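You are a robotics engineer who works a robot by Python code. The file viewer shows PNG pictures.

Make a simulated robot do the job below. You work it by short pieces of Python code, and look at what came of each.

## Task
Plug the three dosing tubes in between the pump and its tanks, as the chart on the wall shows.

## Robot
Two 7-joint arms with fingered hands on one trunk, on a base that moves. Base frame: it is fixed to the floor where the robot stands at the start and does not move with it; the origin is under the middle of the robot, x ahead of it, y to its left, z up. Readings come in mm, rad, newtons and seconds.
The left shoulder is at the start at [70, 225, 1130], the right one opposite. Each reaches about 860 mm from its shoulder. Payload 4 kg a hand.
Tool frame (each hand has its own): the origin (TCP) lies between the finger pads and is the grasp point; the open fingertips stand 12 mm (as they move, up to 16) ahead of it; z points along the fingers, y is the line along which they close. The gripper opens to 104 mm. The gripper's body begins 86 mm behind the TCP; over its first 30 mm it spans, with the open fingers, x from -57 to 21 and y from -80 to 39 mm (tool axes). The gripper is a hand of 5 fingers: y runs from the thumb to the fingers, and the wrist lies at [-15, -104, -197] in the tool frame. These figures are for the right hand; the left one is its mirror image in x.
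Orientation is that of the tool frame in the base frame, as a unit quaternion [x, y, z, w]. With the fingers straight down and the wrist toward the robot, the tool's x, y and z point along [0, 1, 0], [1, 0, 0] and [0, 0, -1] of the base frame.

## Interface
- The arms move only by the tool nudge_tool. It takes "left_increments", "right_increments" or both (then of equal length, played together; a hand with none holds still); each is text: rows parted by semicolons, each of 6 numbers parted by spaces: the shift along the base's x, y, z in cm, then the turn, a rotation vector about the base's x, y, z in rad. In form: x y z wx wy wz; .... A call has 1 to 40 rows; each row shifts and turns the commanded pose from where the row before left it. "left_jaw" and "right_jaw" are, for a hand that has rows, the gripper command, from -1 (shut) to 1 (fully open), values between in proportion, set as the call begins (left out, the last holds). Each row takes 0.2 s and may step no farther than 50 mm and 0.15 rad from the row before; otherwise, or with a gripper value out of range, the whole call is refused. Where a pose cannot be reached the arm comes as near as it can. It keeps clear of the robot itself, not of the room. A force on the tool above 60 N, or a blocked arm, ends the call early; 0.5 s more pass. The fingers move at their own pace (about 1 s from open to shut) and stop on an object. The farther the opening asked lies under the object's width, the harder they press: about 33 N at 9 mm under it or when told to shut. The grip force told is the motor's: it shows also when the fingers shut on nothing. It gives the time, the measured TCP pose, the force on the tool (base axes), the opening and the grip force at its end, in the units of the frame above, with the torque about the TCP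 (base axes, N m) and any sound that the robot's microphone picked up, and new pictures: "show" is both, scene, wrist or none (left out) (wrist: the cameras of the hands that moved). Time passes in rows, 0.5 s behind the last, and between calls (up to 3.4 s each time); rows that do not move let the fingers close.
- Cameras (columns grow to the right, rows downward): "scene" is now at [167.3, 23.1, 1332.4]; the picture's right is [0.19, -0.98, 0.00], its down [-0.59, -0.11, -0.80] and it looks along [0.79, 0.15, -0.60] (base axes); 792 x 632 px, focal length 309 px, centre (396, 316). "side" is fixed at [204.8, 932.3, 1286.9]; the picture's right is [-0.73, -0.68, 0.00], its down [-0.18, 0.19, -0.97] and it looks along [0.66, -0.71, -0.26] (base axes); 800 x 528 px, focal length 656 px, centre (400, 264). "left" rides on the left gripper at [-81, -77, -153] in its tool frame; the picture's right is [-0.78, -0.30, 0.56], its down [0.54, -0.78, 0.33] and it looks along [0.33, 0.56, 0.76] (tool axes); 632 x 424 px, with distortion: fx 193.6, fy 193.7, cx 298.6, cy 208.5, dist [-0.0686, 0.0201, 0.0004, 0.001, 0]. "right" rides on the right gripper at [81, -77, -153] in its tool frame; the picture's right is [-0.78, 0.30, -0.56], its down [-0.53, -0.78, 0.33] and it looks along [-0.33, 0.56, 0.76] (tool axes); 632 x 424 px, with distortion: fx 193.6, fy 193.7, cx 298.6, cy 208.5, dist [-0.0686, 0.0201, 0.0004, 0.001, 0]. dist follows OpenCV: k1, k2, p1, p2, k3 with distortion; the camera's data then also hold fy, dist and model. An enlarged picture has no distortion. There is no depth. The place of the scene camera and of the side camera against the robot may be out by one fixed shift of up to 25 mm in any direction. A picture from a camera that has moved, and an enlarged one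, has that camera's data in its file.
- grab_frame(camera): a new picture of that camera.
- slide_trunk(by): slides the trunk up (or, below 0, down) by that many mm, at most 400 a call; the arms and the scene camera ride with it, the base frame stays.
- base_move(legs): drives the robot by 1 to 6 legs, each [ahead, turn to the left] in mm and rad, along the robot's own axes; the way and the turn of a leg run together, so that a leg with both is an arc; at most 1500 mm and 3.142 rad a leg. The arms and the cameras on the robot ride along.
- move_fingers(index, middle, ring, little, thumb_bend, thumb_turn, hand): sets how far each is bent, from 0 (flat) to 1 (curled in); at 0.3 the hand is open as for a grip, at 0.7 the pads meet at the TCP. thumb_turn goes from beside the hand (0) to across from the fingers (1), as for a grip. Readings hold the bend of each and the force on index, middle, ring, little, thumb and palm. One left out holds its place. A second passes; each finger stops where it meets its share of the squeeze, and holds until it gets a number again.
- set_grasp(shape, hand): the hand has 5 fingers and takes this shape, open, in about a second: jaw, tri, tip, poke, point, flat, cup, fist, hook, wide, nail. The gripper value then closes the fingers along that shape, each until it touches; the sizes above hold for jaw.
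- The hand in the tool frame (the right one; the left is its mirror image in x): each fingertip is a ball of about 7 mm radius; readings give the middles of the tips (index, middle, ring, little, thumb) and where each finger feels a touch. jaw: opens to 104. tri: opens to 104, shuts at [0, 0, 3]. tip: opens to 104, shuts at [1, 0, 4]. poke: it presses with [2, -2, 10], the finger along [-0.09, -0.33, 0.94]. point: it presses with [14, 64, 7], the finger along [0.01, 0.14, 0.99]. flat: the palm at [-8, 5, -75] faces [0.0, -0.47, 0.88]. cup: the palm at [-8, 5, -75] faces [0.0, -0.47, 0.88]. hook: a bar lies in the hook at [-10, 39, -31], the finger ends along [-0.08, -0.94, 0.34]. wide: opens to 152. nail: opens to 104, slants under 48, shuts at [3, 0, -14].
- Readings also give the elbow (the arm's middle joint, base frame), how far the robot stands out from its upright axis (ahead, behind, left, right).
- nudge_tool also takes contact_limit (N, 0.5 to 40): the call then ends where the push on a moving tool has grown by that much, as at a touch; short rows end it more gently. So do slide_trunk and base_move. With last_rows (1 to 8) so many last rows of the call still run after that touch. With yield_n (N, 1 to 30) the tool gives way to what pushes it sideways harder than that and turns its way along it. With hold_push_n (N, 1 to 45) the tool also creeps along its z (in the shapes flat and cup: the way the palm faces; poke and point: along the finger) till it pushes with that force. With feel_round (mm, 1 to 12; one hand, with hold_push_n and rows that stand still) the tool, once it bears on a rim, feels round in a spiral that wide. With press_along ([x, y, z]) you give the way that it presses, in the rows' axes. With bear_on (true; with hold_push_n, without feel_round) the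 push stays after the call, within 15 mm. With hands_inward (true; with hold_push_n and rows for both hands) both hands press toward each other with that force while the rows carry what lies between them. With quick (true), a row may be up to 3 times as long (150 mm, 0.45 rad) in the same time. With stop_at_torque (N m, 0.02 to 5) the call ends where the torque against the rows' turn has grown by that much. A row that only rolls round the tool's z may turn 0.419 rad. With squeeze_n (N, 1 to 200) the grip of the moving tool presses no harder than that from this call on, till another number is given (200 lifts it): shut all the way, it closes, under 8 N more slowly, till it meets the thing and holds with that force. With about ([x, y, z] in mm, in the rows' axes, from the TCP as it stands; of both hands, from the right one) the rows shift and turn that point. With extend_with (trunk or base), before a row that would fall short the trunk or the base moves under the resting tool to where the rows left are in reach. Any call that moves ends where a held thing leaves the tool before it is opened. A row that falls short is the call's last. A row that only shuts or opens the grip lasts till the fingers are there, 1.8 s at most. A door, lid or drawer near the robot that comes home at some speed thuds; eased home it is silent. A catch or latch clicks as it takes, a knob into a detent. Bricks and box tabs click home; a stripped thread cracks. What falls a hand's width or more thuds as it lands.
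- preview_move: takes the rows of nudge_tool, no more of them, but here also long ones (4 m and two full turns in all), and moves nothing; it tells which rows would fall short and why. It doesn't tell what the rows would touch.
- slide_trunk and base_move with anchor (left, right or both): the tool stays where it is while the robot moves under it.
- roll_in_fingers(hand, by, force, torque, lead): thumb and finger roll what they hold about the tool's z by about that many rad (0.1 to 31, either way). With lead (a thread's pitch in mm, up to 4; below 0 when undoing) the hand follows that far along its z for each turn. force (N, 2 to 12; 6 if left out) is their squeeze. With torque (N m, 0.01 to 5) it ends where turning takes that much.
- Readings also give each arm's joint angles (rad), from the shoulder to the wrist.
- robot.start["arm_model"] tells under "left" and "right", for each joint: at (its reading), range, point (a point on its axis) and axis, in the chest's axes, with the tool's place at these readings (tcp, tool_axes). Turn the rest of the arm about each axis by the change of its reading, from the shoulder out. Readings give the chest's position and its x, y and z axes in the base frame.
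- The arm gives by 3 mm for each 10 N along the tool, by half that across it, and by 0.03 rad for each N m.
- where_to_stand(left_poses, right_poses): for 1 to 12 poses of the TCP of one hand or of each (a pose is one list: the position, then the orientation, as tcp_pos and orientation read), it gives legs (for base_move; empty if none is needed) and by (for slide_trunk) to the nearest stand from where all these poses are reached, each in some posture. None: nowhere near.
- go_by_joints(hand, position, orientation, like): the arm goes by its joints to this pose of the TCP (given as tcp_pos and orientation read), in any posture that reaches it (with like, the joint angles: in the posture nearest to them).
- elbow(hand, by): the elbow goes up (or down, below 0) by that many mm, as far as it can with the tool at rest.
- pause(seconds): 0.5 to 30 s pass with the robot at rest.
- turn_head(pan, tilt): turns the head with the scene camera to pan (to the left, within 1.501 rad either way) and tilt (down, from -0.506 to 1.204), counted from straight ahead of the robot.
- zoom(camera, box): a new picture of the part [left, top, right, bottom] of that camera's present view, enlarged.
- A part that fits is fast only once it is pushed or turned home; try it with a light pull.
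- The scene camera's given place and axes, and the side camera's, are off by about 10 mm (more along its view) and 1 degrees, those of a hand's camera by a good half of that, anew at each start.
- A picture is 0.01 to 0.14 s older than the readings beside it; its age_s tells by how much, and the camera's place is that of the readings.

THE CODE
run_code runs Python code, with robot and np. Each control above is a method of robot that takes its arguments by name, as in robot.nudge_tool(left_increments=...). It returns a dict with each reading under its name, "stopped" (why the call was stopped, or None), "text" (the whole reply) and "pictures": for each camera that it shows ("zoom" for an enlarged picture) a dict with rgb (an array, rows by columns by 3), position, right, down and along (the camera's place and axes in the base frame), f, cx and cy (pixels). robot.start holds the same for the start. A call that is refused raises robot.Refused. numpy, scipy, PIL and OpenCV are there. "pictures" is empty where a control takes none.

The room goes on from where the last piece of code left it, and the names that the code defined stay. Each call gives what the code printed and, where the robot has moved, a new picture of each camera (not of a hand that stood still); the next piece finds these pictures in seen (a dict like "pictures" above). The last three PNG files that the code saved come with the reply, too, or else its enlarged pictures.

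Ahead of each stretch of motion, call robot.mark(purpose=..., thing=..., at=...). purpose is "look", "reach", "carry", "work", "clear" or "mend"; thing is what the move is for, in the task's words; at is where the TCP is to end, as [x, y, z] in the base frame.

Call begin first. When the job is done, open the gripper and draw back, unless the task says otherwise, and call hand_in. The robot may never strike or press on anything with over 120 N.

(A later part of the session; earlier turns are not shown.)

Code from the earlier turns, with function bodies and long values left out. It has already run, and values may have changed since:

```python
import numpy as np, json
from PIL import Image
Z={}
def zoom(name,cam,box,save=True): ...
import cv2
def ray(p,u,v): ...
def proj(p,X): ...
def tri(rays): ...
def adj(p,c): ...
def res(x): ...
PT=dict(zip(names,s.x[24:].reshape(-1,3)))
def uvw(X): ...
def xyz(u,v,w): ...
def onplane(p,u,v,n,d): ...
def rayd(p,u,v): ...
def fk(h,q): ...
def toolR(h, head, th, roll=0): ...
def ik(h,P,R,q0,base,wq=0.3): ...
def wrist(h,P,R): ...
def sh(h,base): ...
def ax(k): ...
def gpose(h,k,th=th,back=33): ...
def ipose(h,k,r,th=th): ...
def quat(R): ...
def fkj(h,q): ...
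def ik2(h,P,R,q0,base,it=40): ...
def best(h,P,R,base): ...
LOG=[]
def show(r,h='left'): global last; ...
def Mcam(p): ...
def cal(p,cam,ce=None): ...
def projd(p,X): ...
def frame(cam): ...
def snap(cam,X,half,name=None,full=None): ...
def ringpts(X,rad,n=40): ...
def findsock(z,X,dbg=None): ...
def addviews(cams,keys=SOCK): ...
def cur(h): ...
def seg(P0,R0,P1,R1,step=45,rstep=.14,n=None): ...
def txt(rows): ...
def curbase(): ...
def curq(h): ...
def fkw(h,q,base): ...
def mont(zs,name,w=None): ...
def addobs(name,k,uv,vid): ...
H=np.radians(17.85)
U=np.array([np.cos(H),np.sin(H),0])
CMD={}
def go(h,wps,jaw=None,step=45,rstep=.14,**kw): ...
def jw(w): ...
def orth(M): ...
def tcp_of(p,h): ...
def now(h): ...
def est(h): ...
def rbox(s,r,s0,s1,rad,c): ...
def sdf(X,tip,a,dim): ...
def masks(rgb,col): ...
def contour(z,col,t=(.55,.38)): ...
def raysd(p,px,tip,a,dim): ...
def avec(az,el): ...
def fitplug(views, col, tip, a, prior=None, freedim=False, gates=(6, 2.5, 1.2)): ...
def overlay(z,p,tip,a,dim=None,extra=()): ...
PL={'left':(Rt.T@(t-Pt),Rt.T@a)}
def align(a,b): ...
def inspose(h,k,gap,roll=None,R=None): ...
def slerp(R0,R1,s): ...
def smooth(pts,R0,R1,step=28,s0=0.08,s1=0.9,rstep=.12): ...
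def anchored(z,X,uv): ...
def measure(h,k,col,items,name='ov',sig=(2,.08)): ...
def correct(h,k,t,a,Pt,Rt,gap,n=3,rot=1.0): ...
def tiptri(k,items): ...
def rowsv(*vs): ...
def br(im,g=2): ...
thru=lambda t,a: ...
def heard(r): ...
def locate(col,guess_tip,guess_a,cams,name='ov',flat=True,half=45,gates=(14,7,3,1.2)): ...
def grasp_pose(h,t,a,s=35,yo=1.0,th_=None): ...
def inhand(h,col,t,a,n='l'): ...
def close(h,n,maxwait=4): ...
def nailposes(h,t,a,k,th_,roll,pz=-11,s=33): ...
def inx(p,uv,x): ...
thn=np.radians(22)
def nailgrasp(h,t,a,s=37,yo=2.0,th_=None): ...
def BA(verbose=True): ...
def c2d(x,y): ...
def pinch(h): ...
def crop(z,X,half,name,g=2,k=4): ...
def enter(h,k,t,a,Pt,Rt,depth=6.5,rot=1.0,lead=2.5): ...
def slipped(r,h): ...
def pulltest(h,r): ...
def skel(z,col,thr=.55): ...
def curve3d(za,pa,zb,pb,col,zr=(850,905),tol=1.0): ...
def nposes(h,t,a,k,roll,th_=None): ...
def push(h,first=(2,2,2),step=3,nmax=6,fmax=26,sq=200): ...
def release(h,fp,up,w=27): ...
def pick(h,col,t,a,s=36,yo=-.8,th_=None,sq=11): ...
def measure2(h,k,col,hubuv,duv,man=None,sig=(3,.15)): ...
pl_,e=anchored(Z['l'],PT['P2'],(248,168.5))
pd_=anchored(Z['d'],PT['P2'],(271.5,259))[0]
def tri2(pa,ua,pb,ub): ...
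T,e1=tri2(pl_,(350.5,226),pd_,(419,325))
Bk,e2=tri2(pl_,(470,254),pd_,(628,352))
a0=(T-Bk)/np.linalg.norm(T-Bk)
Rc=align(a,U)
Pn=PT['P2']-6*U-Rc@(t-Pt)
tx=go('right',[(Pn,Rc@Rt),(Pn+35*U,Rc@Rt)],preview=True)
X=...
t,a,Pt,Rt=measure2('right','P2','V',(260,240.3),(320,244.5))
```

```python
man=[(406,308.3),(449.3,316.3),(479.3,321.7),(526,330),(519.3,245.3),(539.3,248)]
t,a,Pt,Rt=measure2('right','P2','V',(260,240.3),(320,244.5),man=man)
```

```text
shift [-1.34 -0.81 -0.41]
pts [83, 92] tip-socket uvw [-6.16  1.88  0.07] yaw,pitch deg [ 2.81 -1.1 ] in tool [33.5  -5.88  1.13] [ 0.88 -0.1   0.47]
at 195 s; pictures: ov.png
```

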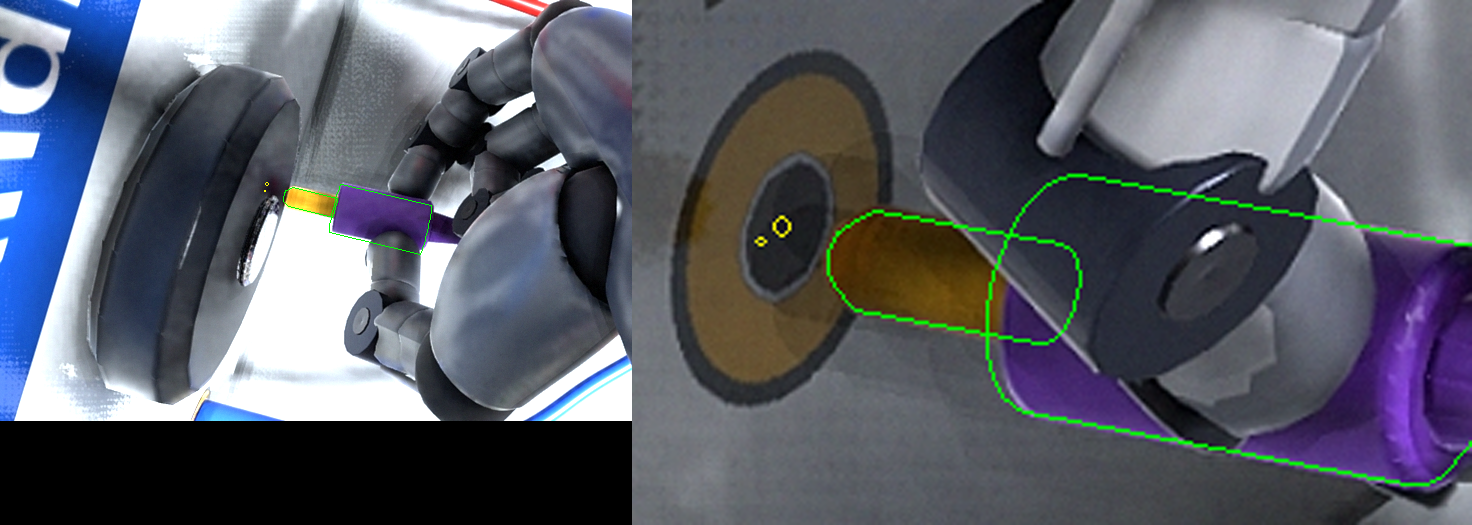

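```python
r=enter('right','P2',t,a,Pt,Rt,depth=7)
snap('right',X+[0,0,25],52,'l');snap('side',X,36,'d')
mont([br(Z['l']['rgb'],2),br(Z['d']['rgb'],2.4)],'m')
```

```text
stopped: None t 197.5
 uvw [972.81 179.03 887.9 ] F(uvw) [-2.72  0.04 -0.9 ] T [0.02, -0.06, -0.02] w 8.4 g 10.9 ff [10.9, 0.1, 0.0, 0.0, 10.7, 0.0]
 | right joints allow a turn about the tool's z of: [2.967, -1.92]
[[4.4, 6.8, -13.9], None, None, None, [3.3, -7.7, -12.5]] mean F [-3.12  0.03 -0.29]
at 197 s; pictures: scene, right, side, l.png, d.png, m.png
```

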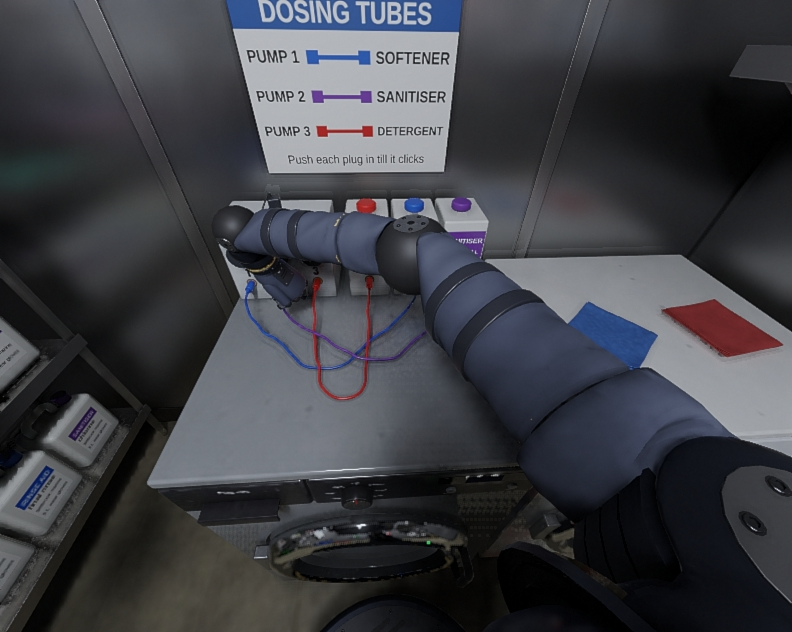

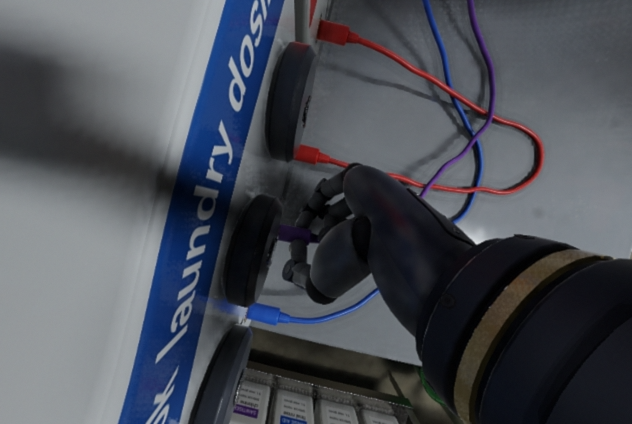

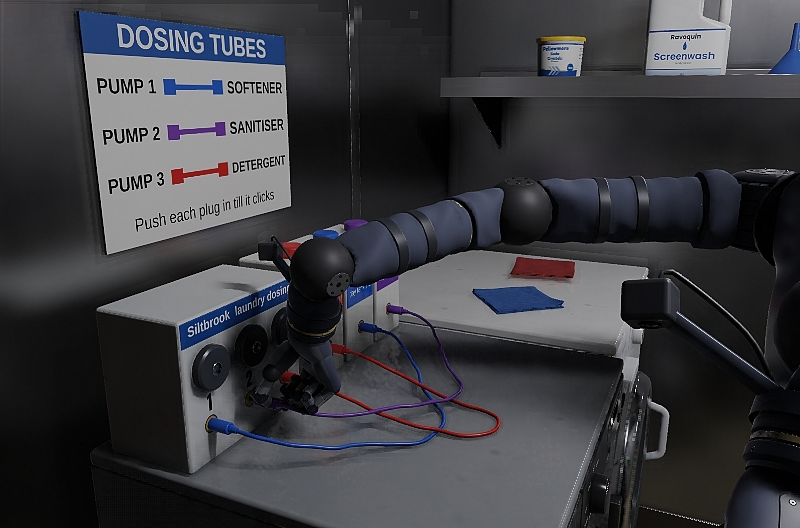

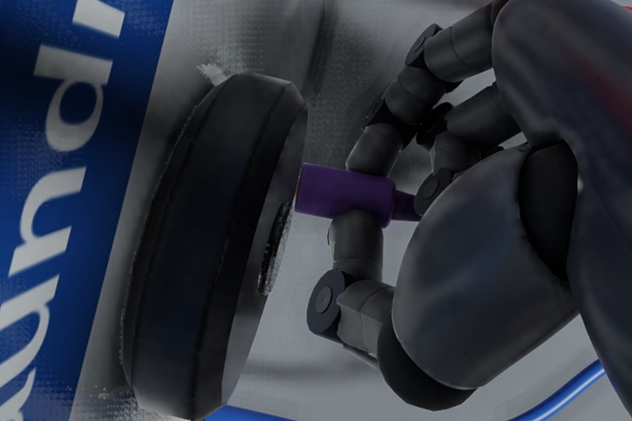

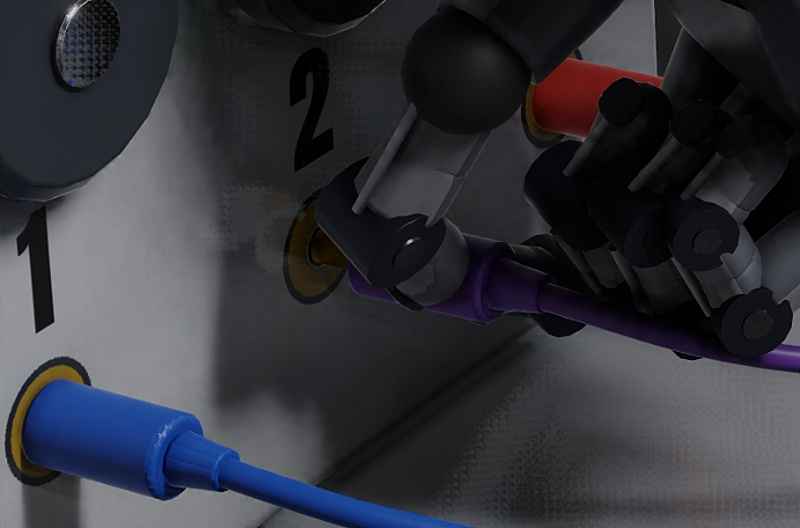

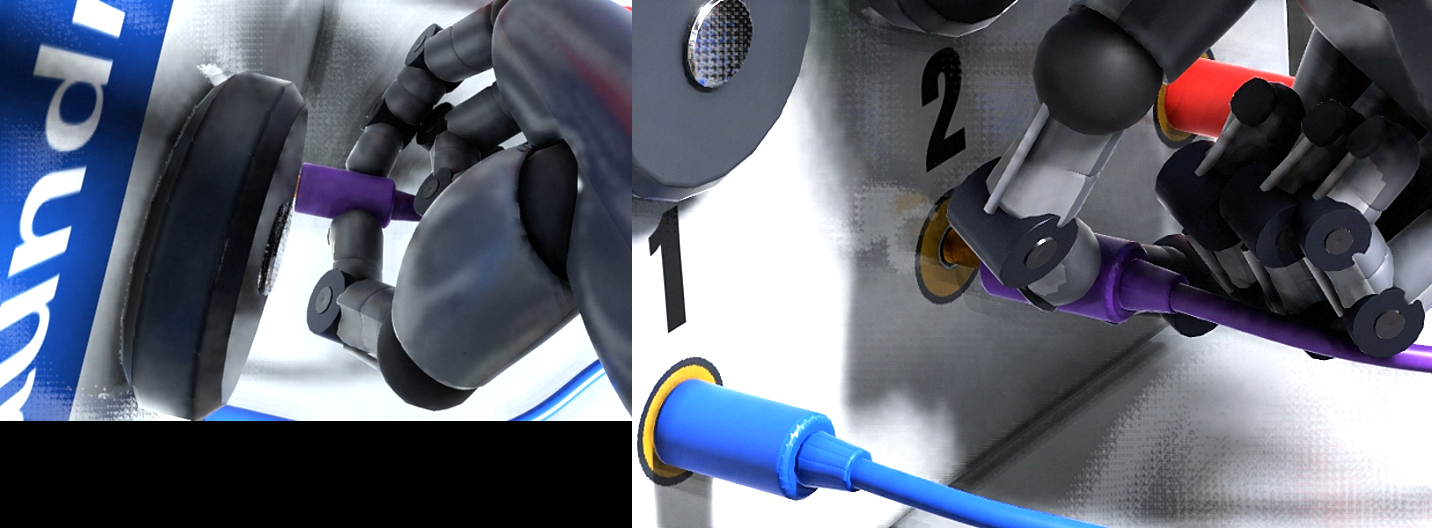

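```python
r=push('right',first=(1.5,1.5,2,2,2,2),sq=26)
print('heard',heard(r))
if heard(r):
    r,fp=pulltest('right',r)
snap('right',X+[0,0,25],70,'l');snap('side',X,36,'d')
mont([br(Z['l']['rgb'],2),br(Z['d']['rgb'],2.4)],'m')
```

```text
stopped: None t 199.3
 uvw [979.09 179.95 888.  ] F(uvw) [-10.34  -0.14  -1.2 ] T [0.05, -0.07, -0.11] w 6.9 g 26.0 ff [25.5, 0.0, 0.0, 0.0, 24.9, 0.0]
 | right joints allow a turn about the tool's z of: [1.222, -1.745]
[[2.6, 6.2, -14.1], None, None, None, [2.0, -8.0, -13.3]]
stopped: None t 200.0
 uvw [983.4  178.98 888.1 ] F(uvw) [-9.96 -0.58 -0.7 ] T [0.02, -0.04, -0.07] w 6.9 g 26.0 ff [25.9, 0.1, 0.0, 0.0, 26.1, 0.0]
 | right joints allow a turn about the tool's z of: [0.698, -1.745]
 | heard: snap
[[3.4, 5.5, -14.3], None, None, None, [1.6, -7.9, -14.3]]
heard ['heard: snap']
stopped: None t 201.1
 uvw [981.24 179.46 886.5 ] F(uvw) [4.53 2.32 0.7 ] T [-0.05, 0.04, 0.06] w 5.7 g 26.6 ff [24.9, 0.0, 0.0, 0.0, 27.6, 0.0]
 | right joints allow a turn about the tool's z of: [2.967, -1.745]
pull [4.35 2.1  0.97]
at 201 s; pictures: scene, right, side, l.png, d.png, m.png
```

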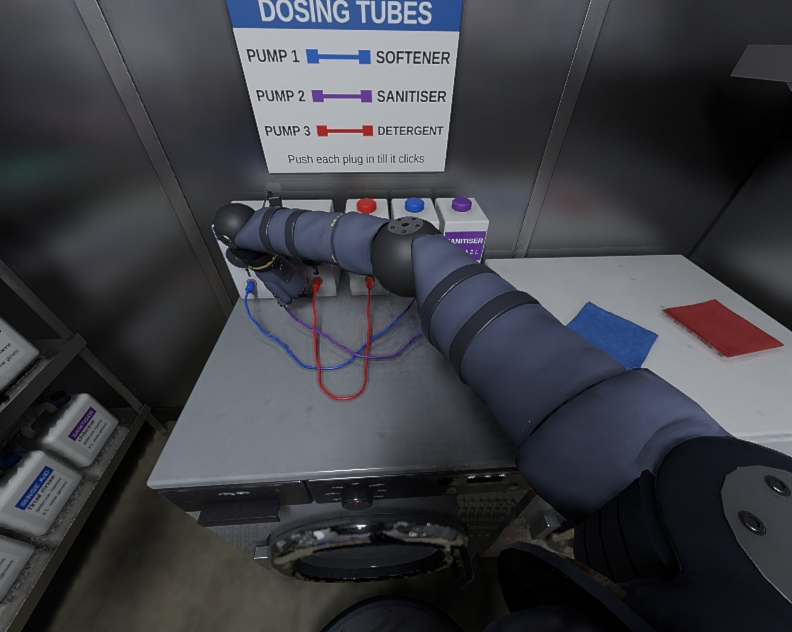

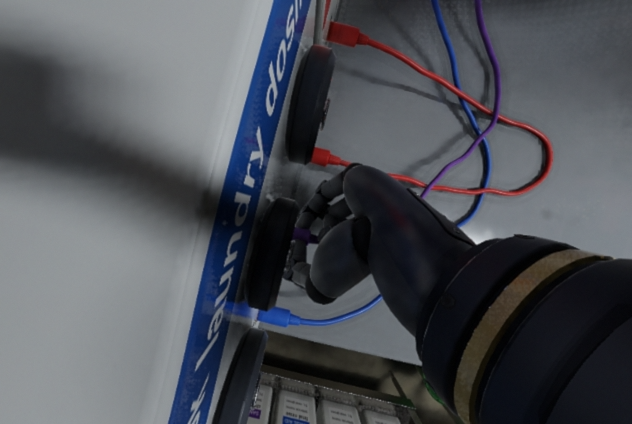

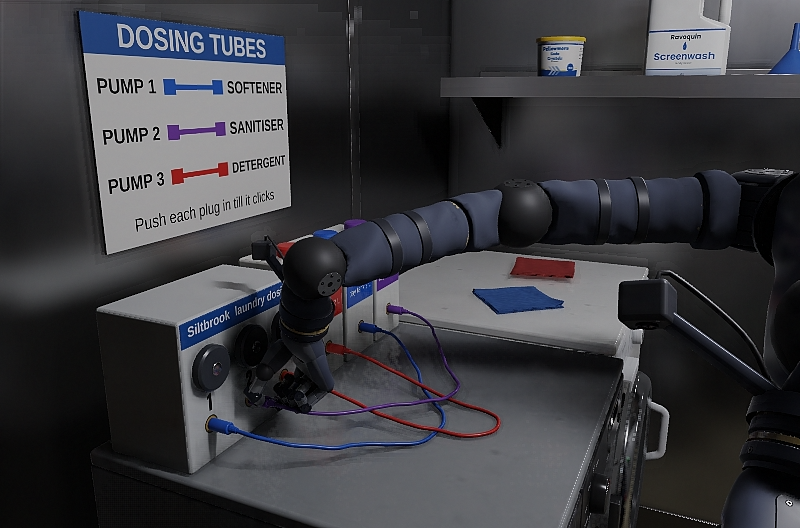

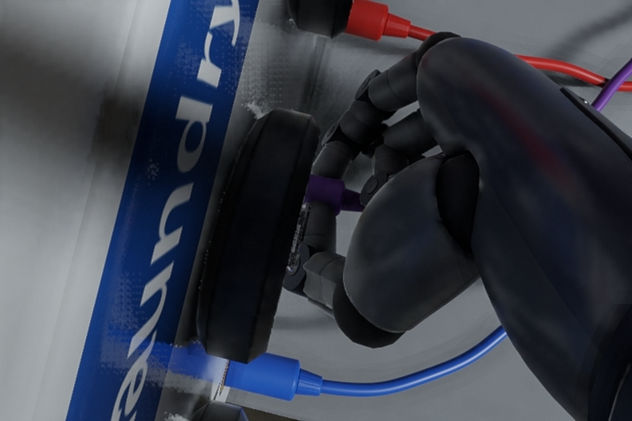

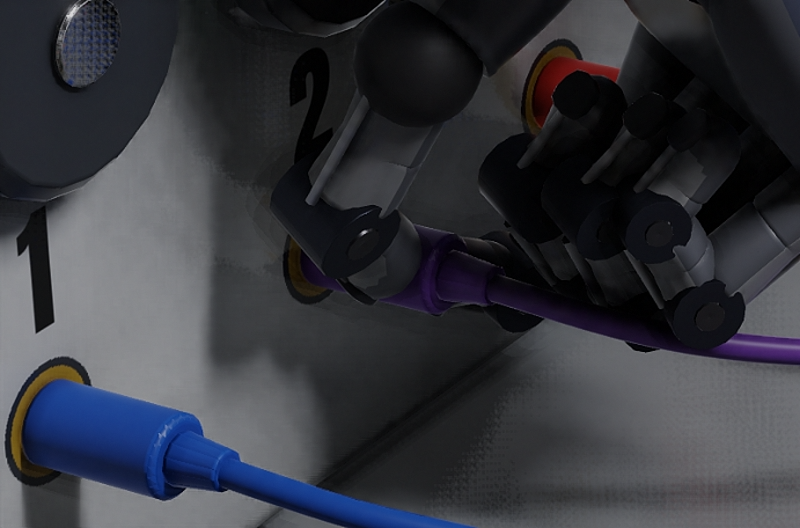

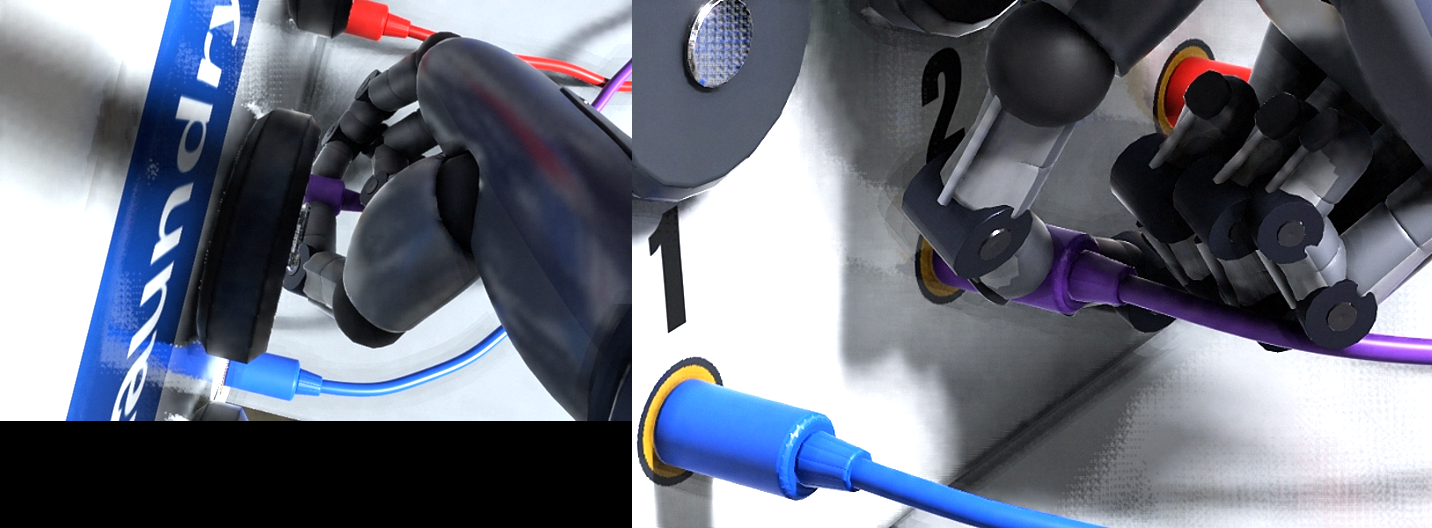

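```python
P0,R0=est('right');up=xyz(0,-.25,.97)
Pe=xyz(720,-150,1000);Re=toolR('right',H+np.radians(15),thn,np.radians(28))
pts=[P0,P0+14*up-12*U,P0+40*up-50*U,xyz(850,110,965),xyz(770,-20,992),Pe]
wp=smooth(pts,R0,Re,step=32,s0=.2,s1=.95,rstep=.1)
for P,R in wp:print(uvw(P+R@[2.5,0,-15]).round(0),end=' ')
CMD['right']=(P0,R0);go('right',wp,preview=True);CMD.clear()
fl=robot.grab_frame(camera='left')['pictures']['left'];print(uvw(np.array(r['left_tcp_pos'])),r['left_grip_width'])
mont([br(fl['rgb'],1.6)],'m')
```

```text
[967. 169. 910.] [955. 167. 920.] [940. 165. 930.] [923. 161. 939.] [905. 153. 949.] [886. 140. 959.] [867. 124. 968.] [847. 104. 977.] [829.  81. 985.] [811.  55. 991.] [795.  29. 997.] [ 781.    2. 1001.] [ 769.  -24. 1004.] [ 758.  -49. 1007.] [ 749.  -72. 1009.] [ 742.  -93. 1010.] [ 735. -111. 1011.] [ 729. -128. 1012.] [ 724. -143. 1013.] [ 719. -158. 1013.] 20 rows right hand would fall short: row 20 (row 20: joint 4 at its end (1 is at the shoulder); short by 8.0 mm and 0.0 rad; the last pose is in reach with the trunk moved by -50.0 mm; with extend_with the robot looks for a place from which the rows are in reach)
right fingertips at the last pose, as now bent (base frame): [[736.0, 63.0, 1010.0], [715.0, 43.0, 1047.0], [700.0, 34.0, 1048.0], [688.0, 28.0, 1049.0], [723.0, 78.0, 1020.0]]
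[484.25 521.78 985.2 ] 30.5
at 201 s; pictures: scene, side, m.png
```

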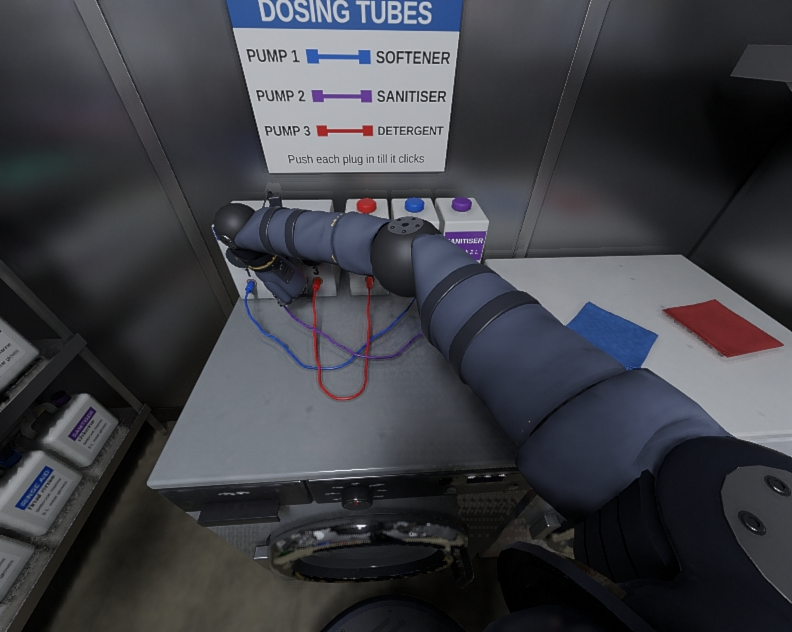

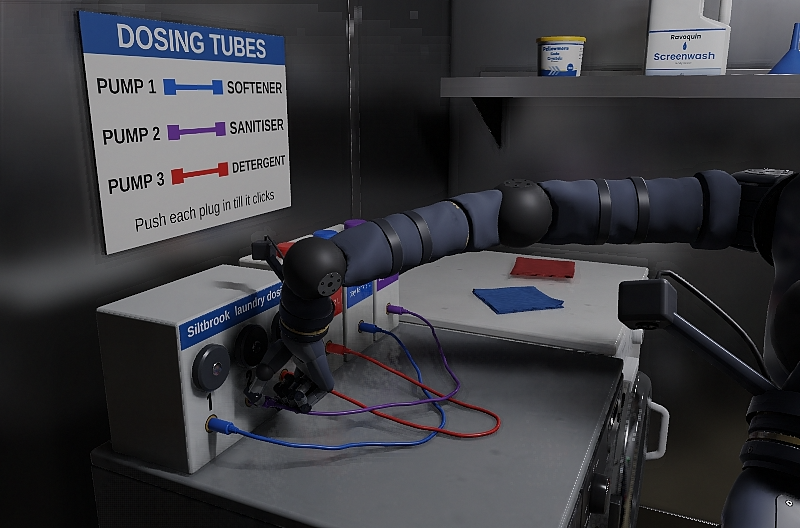

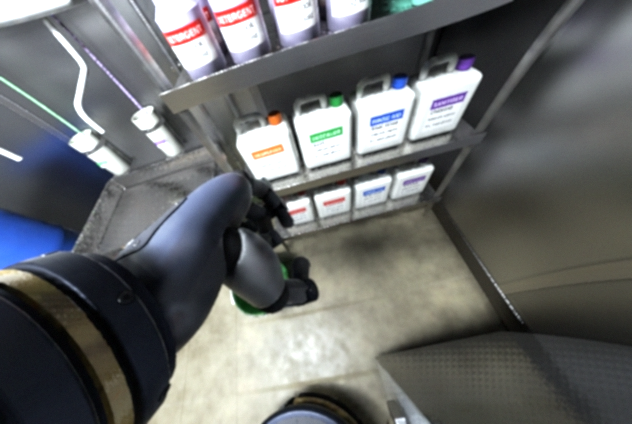

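```python
Pe=xyz(750,70,990)
pts=[P0,P0+14*up-12*U,P0+40*up-50*U,xyz(850,130,965),Pe]
wp=smooth(pts,R0,R0,step=32)
CMD['right']=(P0,R0);tx=go('right',wp,preview=True);CMD.clear()
if 'every row is in reach' in tx:
    robot.mark(purpose='clear',thing='purple dosing tube plug in pump 2',at=[float(x) for x in Pe])
    r=robot.nudge_tool(right_increments=rowsv(fp/2.4*U,0*U,1.0*up),right_jaw=jw(23));show(r,'right')
    if r['right_grip_width']<19.5:r=robot.pause(seconds=.5);show(r,'right')
    if r['right_grip_width']>19:
        r=robot.nudge_tool(right_increments=rowsv(5*up-3*U,8*up-8*U,11*up-14*U,14*up-22*U));show(r,'right')
        P1,R1=est('right')
        wp=smooth([P1,xyz(850,130,965),Pe],R1,R1,step=36);rows=[];Pp=P1
        for P,R in wp:rows.append(np.r_[P-Pp,0,0,0]);Pp=P
        r=robot.nudge_tool(right_increments=txt(rows),left_increments=txt([np.zeros(6)]*len(rows)),right_jaw=1,left_jaw=1);show(r,'right');show(r,'left')
    ims=[]
    for k in ('P1','P2','P3','TD','TS','TN'):
        z=snap('side',PT[k]-15*U,30);ims.append(cv2.resize(br(z['rgb'],1.6),(500,330)))
    Image.fromarray(np.vstack([np.hstack(ims[:3]),np.hstack(ims[3:])])).save('six.png')
```

```text
12 rows every row is in reach
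right fingertips at the last pose, as now bent (base frame): [[691.0, 280.0, 998.0], [664.0, 265.0, 1034.0], [646.0, 263.0, 1035.0], [633.0, 262.0, 1036.0], [686.0, 297.0, 1011.0]]
stopped: None t 202.2
 uvw [981.51 178.64 887.5 ] F(uvw) [-0.12 -0.7   0.6 ] T [0.0, 0.01, -0.01] w 24.7 g 0.1 ff [0.0, 0.0, 0.1, 0.0, 0.0, 0.0]
 | right joints allow a turn about the tool's z of: [2.967, -1.745]
stopped: None t 203.6
 uvw [936.71 168.07 926.2 ] F(uvw) [-0.25 -0.45  0.8 ] T [0.0, -0.01, 0.0] w 23.8 g 0.1 ff [0.0, 0.0, 0.0, 0.1, 0.0, 0.0]
 | right joints allow a turn about the tool's z of: [2.793, -1.92]
stopped: None t 205.9
 uvw [748.04  68.93 990.2 ] F(uvw) [0.06 0.19 0.1 ] T [0.0, 0.01, 0.02] w 98.5 g 0.1 ff [0.0, 0.0, 0.0, 0.0, 0.1, 0.0]
 | left joints allow a turn about the tool's z of: [1.396, -0.873]
 | right joints allow a turn about the tool's z of: [2.618, -1.745]
stopped: None t 205.9
 uvw [482.72 519.96 984.8 ] F(uvw) [ 0.32 -0.31 -0.7 ] T [0.0, -0.02, 0.04] w 101.8 g 0.0 ff [0.0, 0.0, 0.1, 0.0, 0.0, 0.0]
 | left joints allow a turn about the tool's z of: [1.396, -0.873]
 | right joints allow a turn about the tool's z of: [2.618, -1.745]
at 206 s; pictures: scene, right, left, side, six.png
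```

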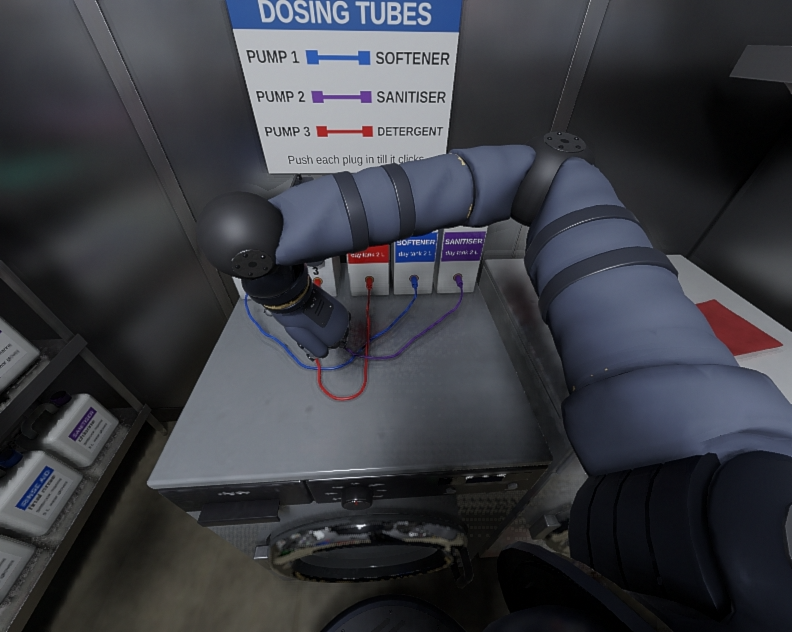

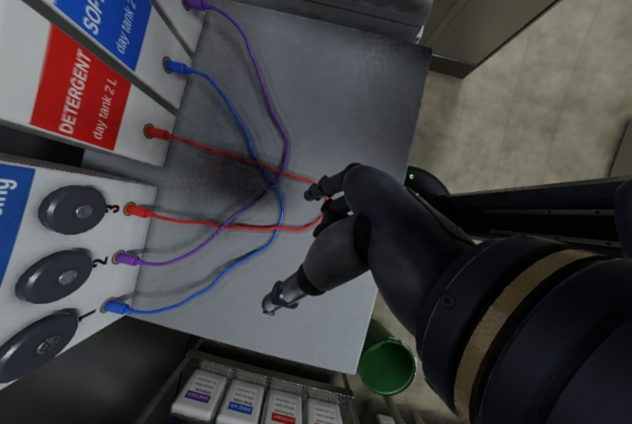

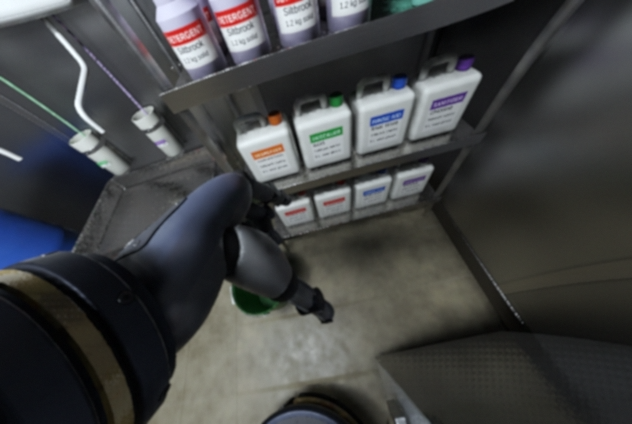

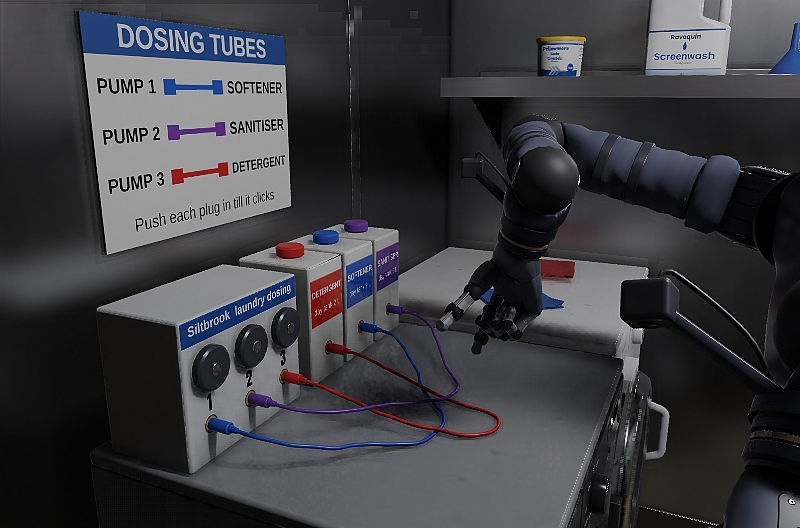

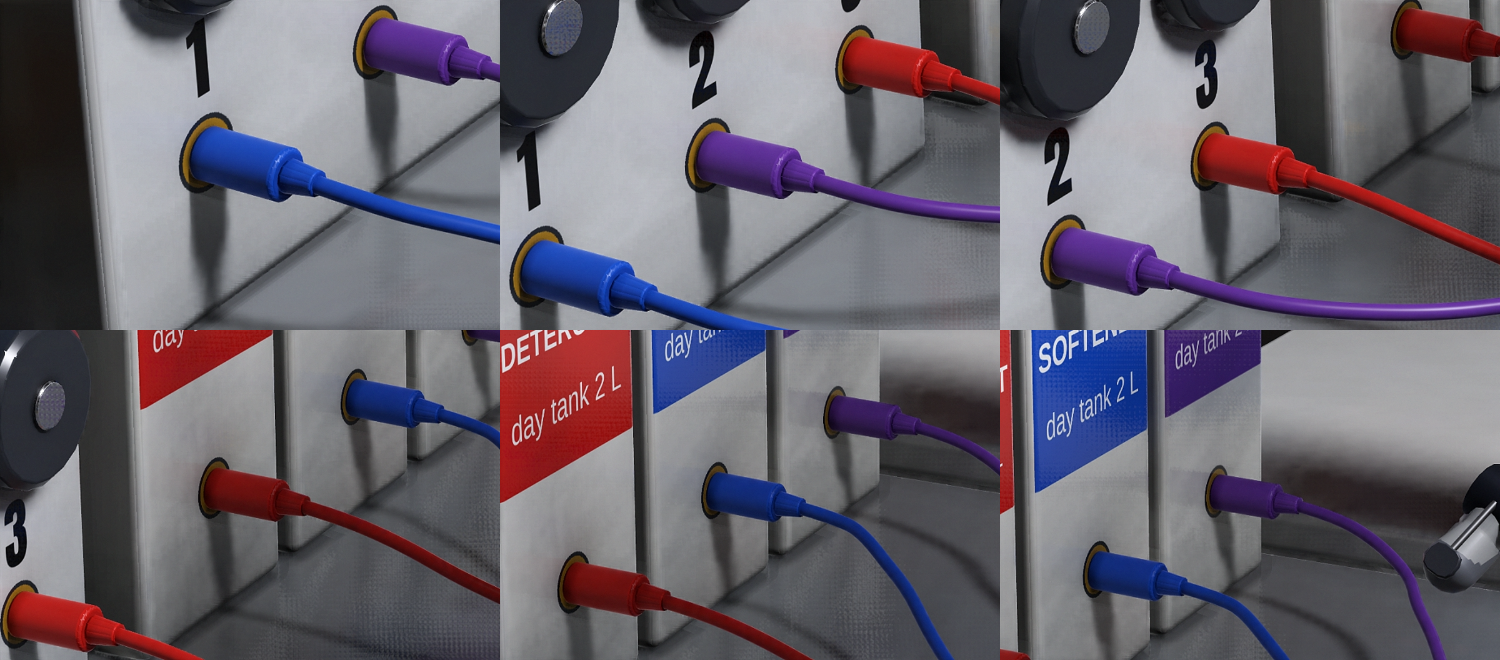

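```python
ims=[]
for k in ('P1','P2','P3','TD','TS','TN'):
    z=snap('right',PT[k]-15*U,30) or snap('scene',PT[k]-15*U,30)
    ims.append(cv2.resize(br(z['rgb'],1.6),(500,330)))
Image.fromarray(np.vstack([np.hstack(ims[:3]),np.hstack(ims[3:])])).save('six2.png')
print([ (x['time'],heard(x)) for x in LOG if heard(x)])
```

```text
[(32.9, ['heard: snap']), (88.3, ['heard: snap']), (127.6, ['heard: snap']), (149.7, ['heard: snap']), (171.9, ['heard: snap']), (200.0, ['heard: snap'])]
at 206 s; pictures: six2.png
```

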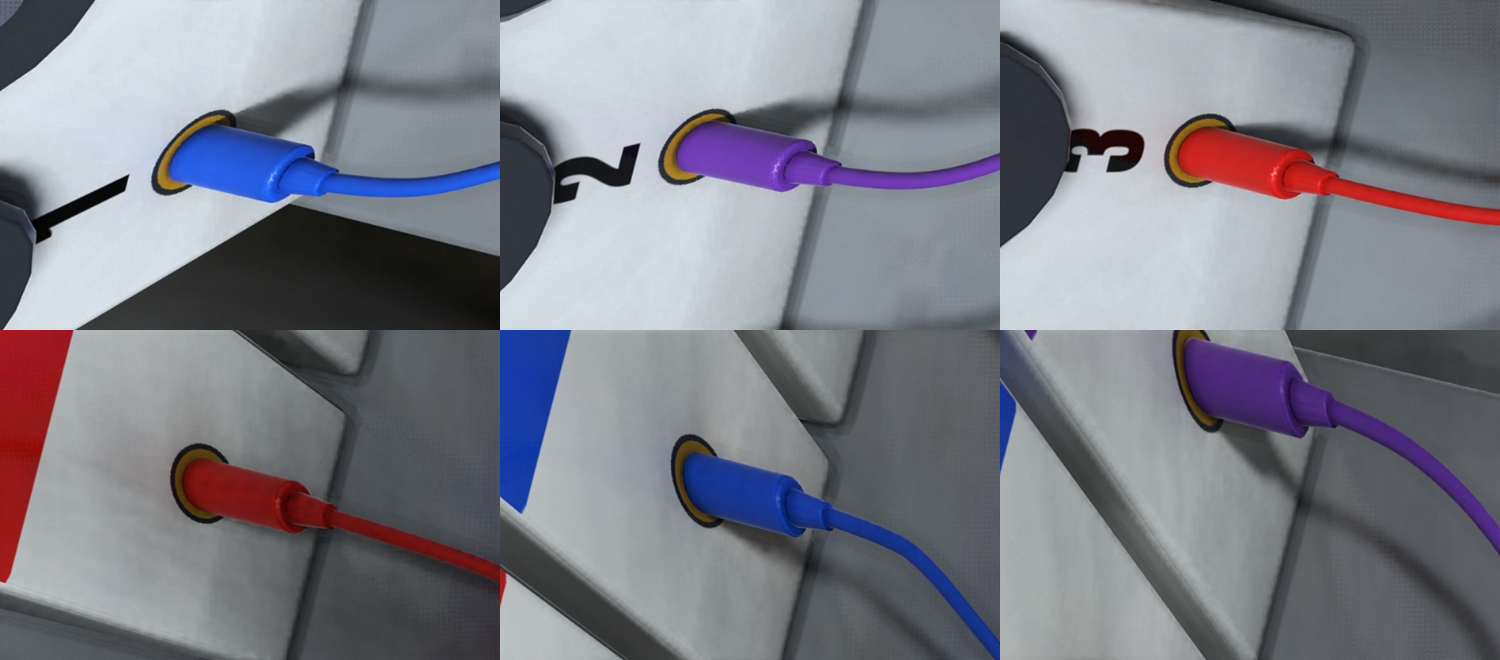

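Request:
hand_in()

```text
Handed in.
```

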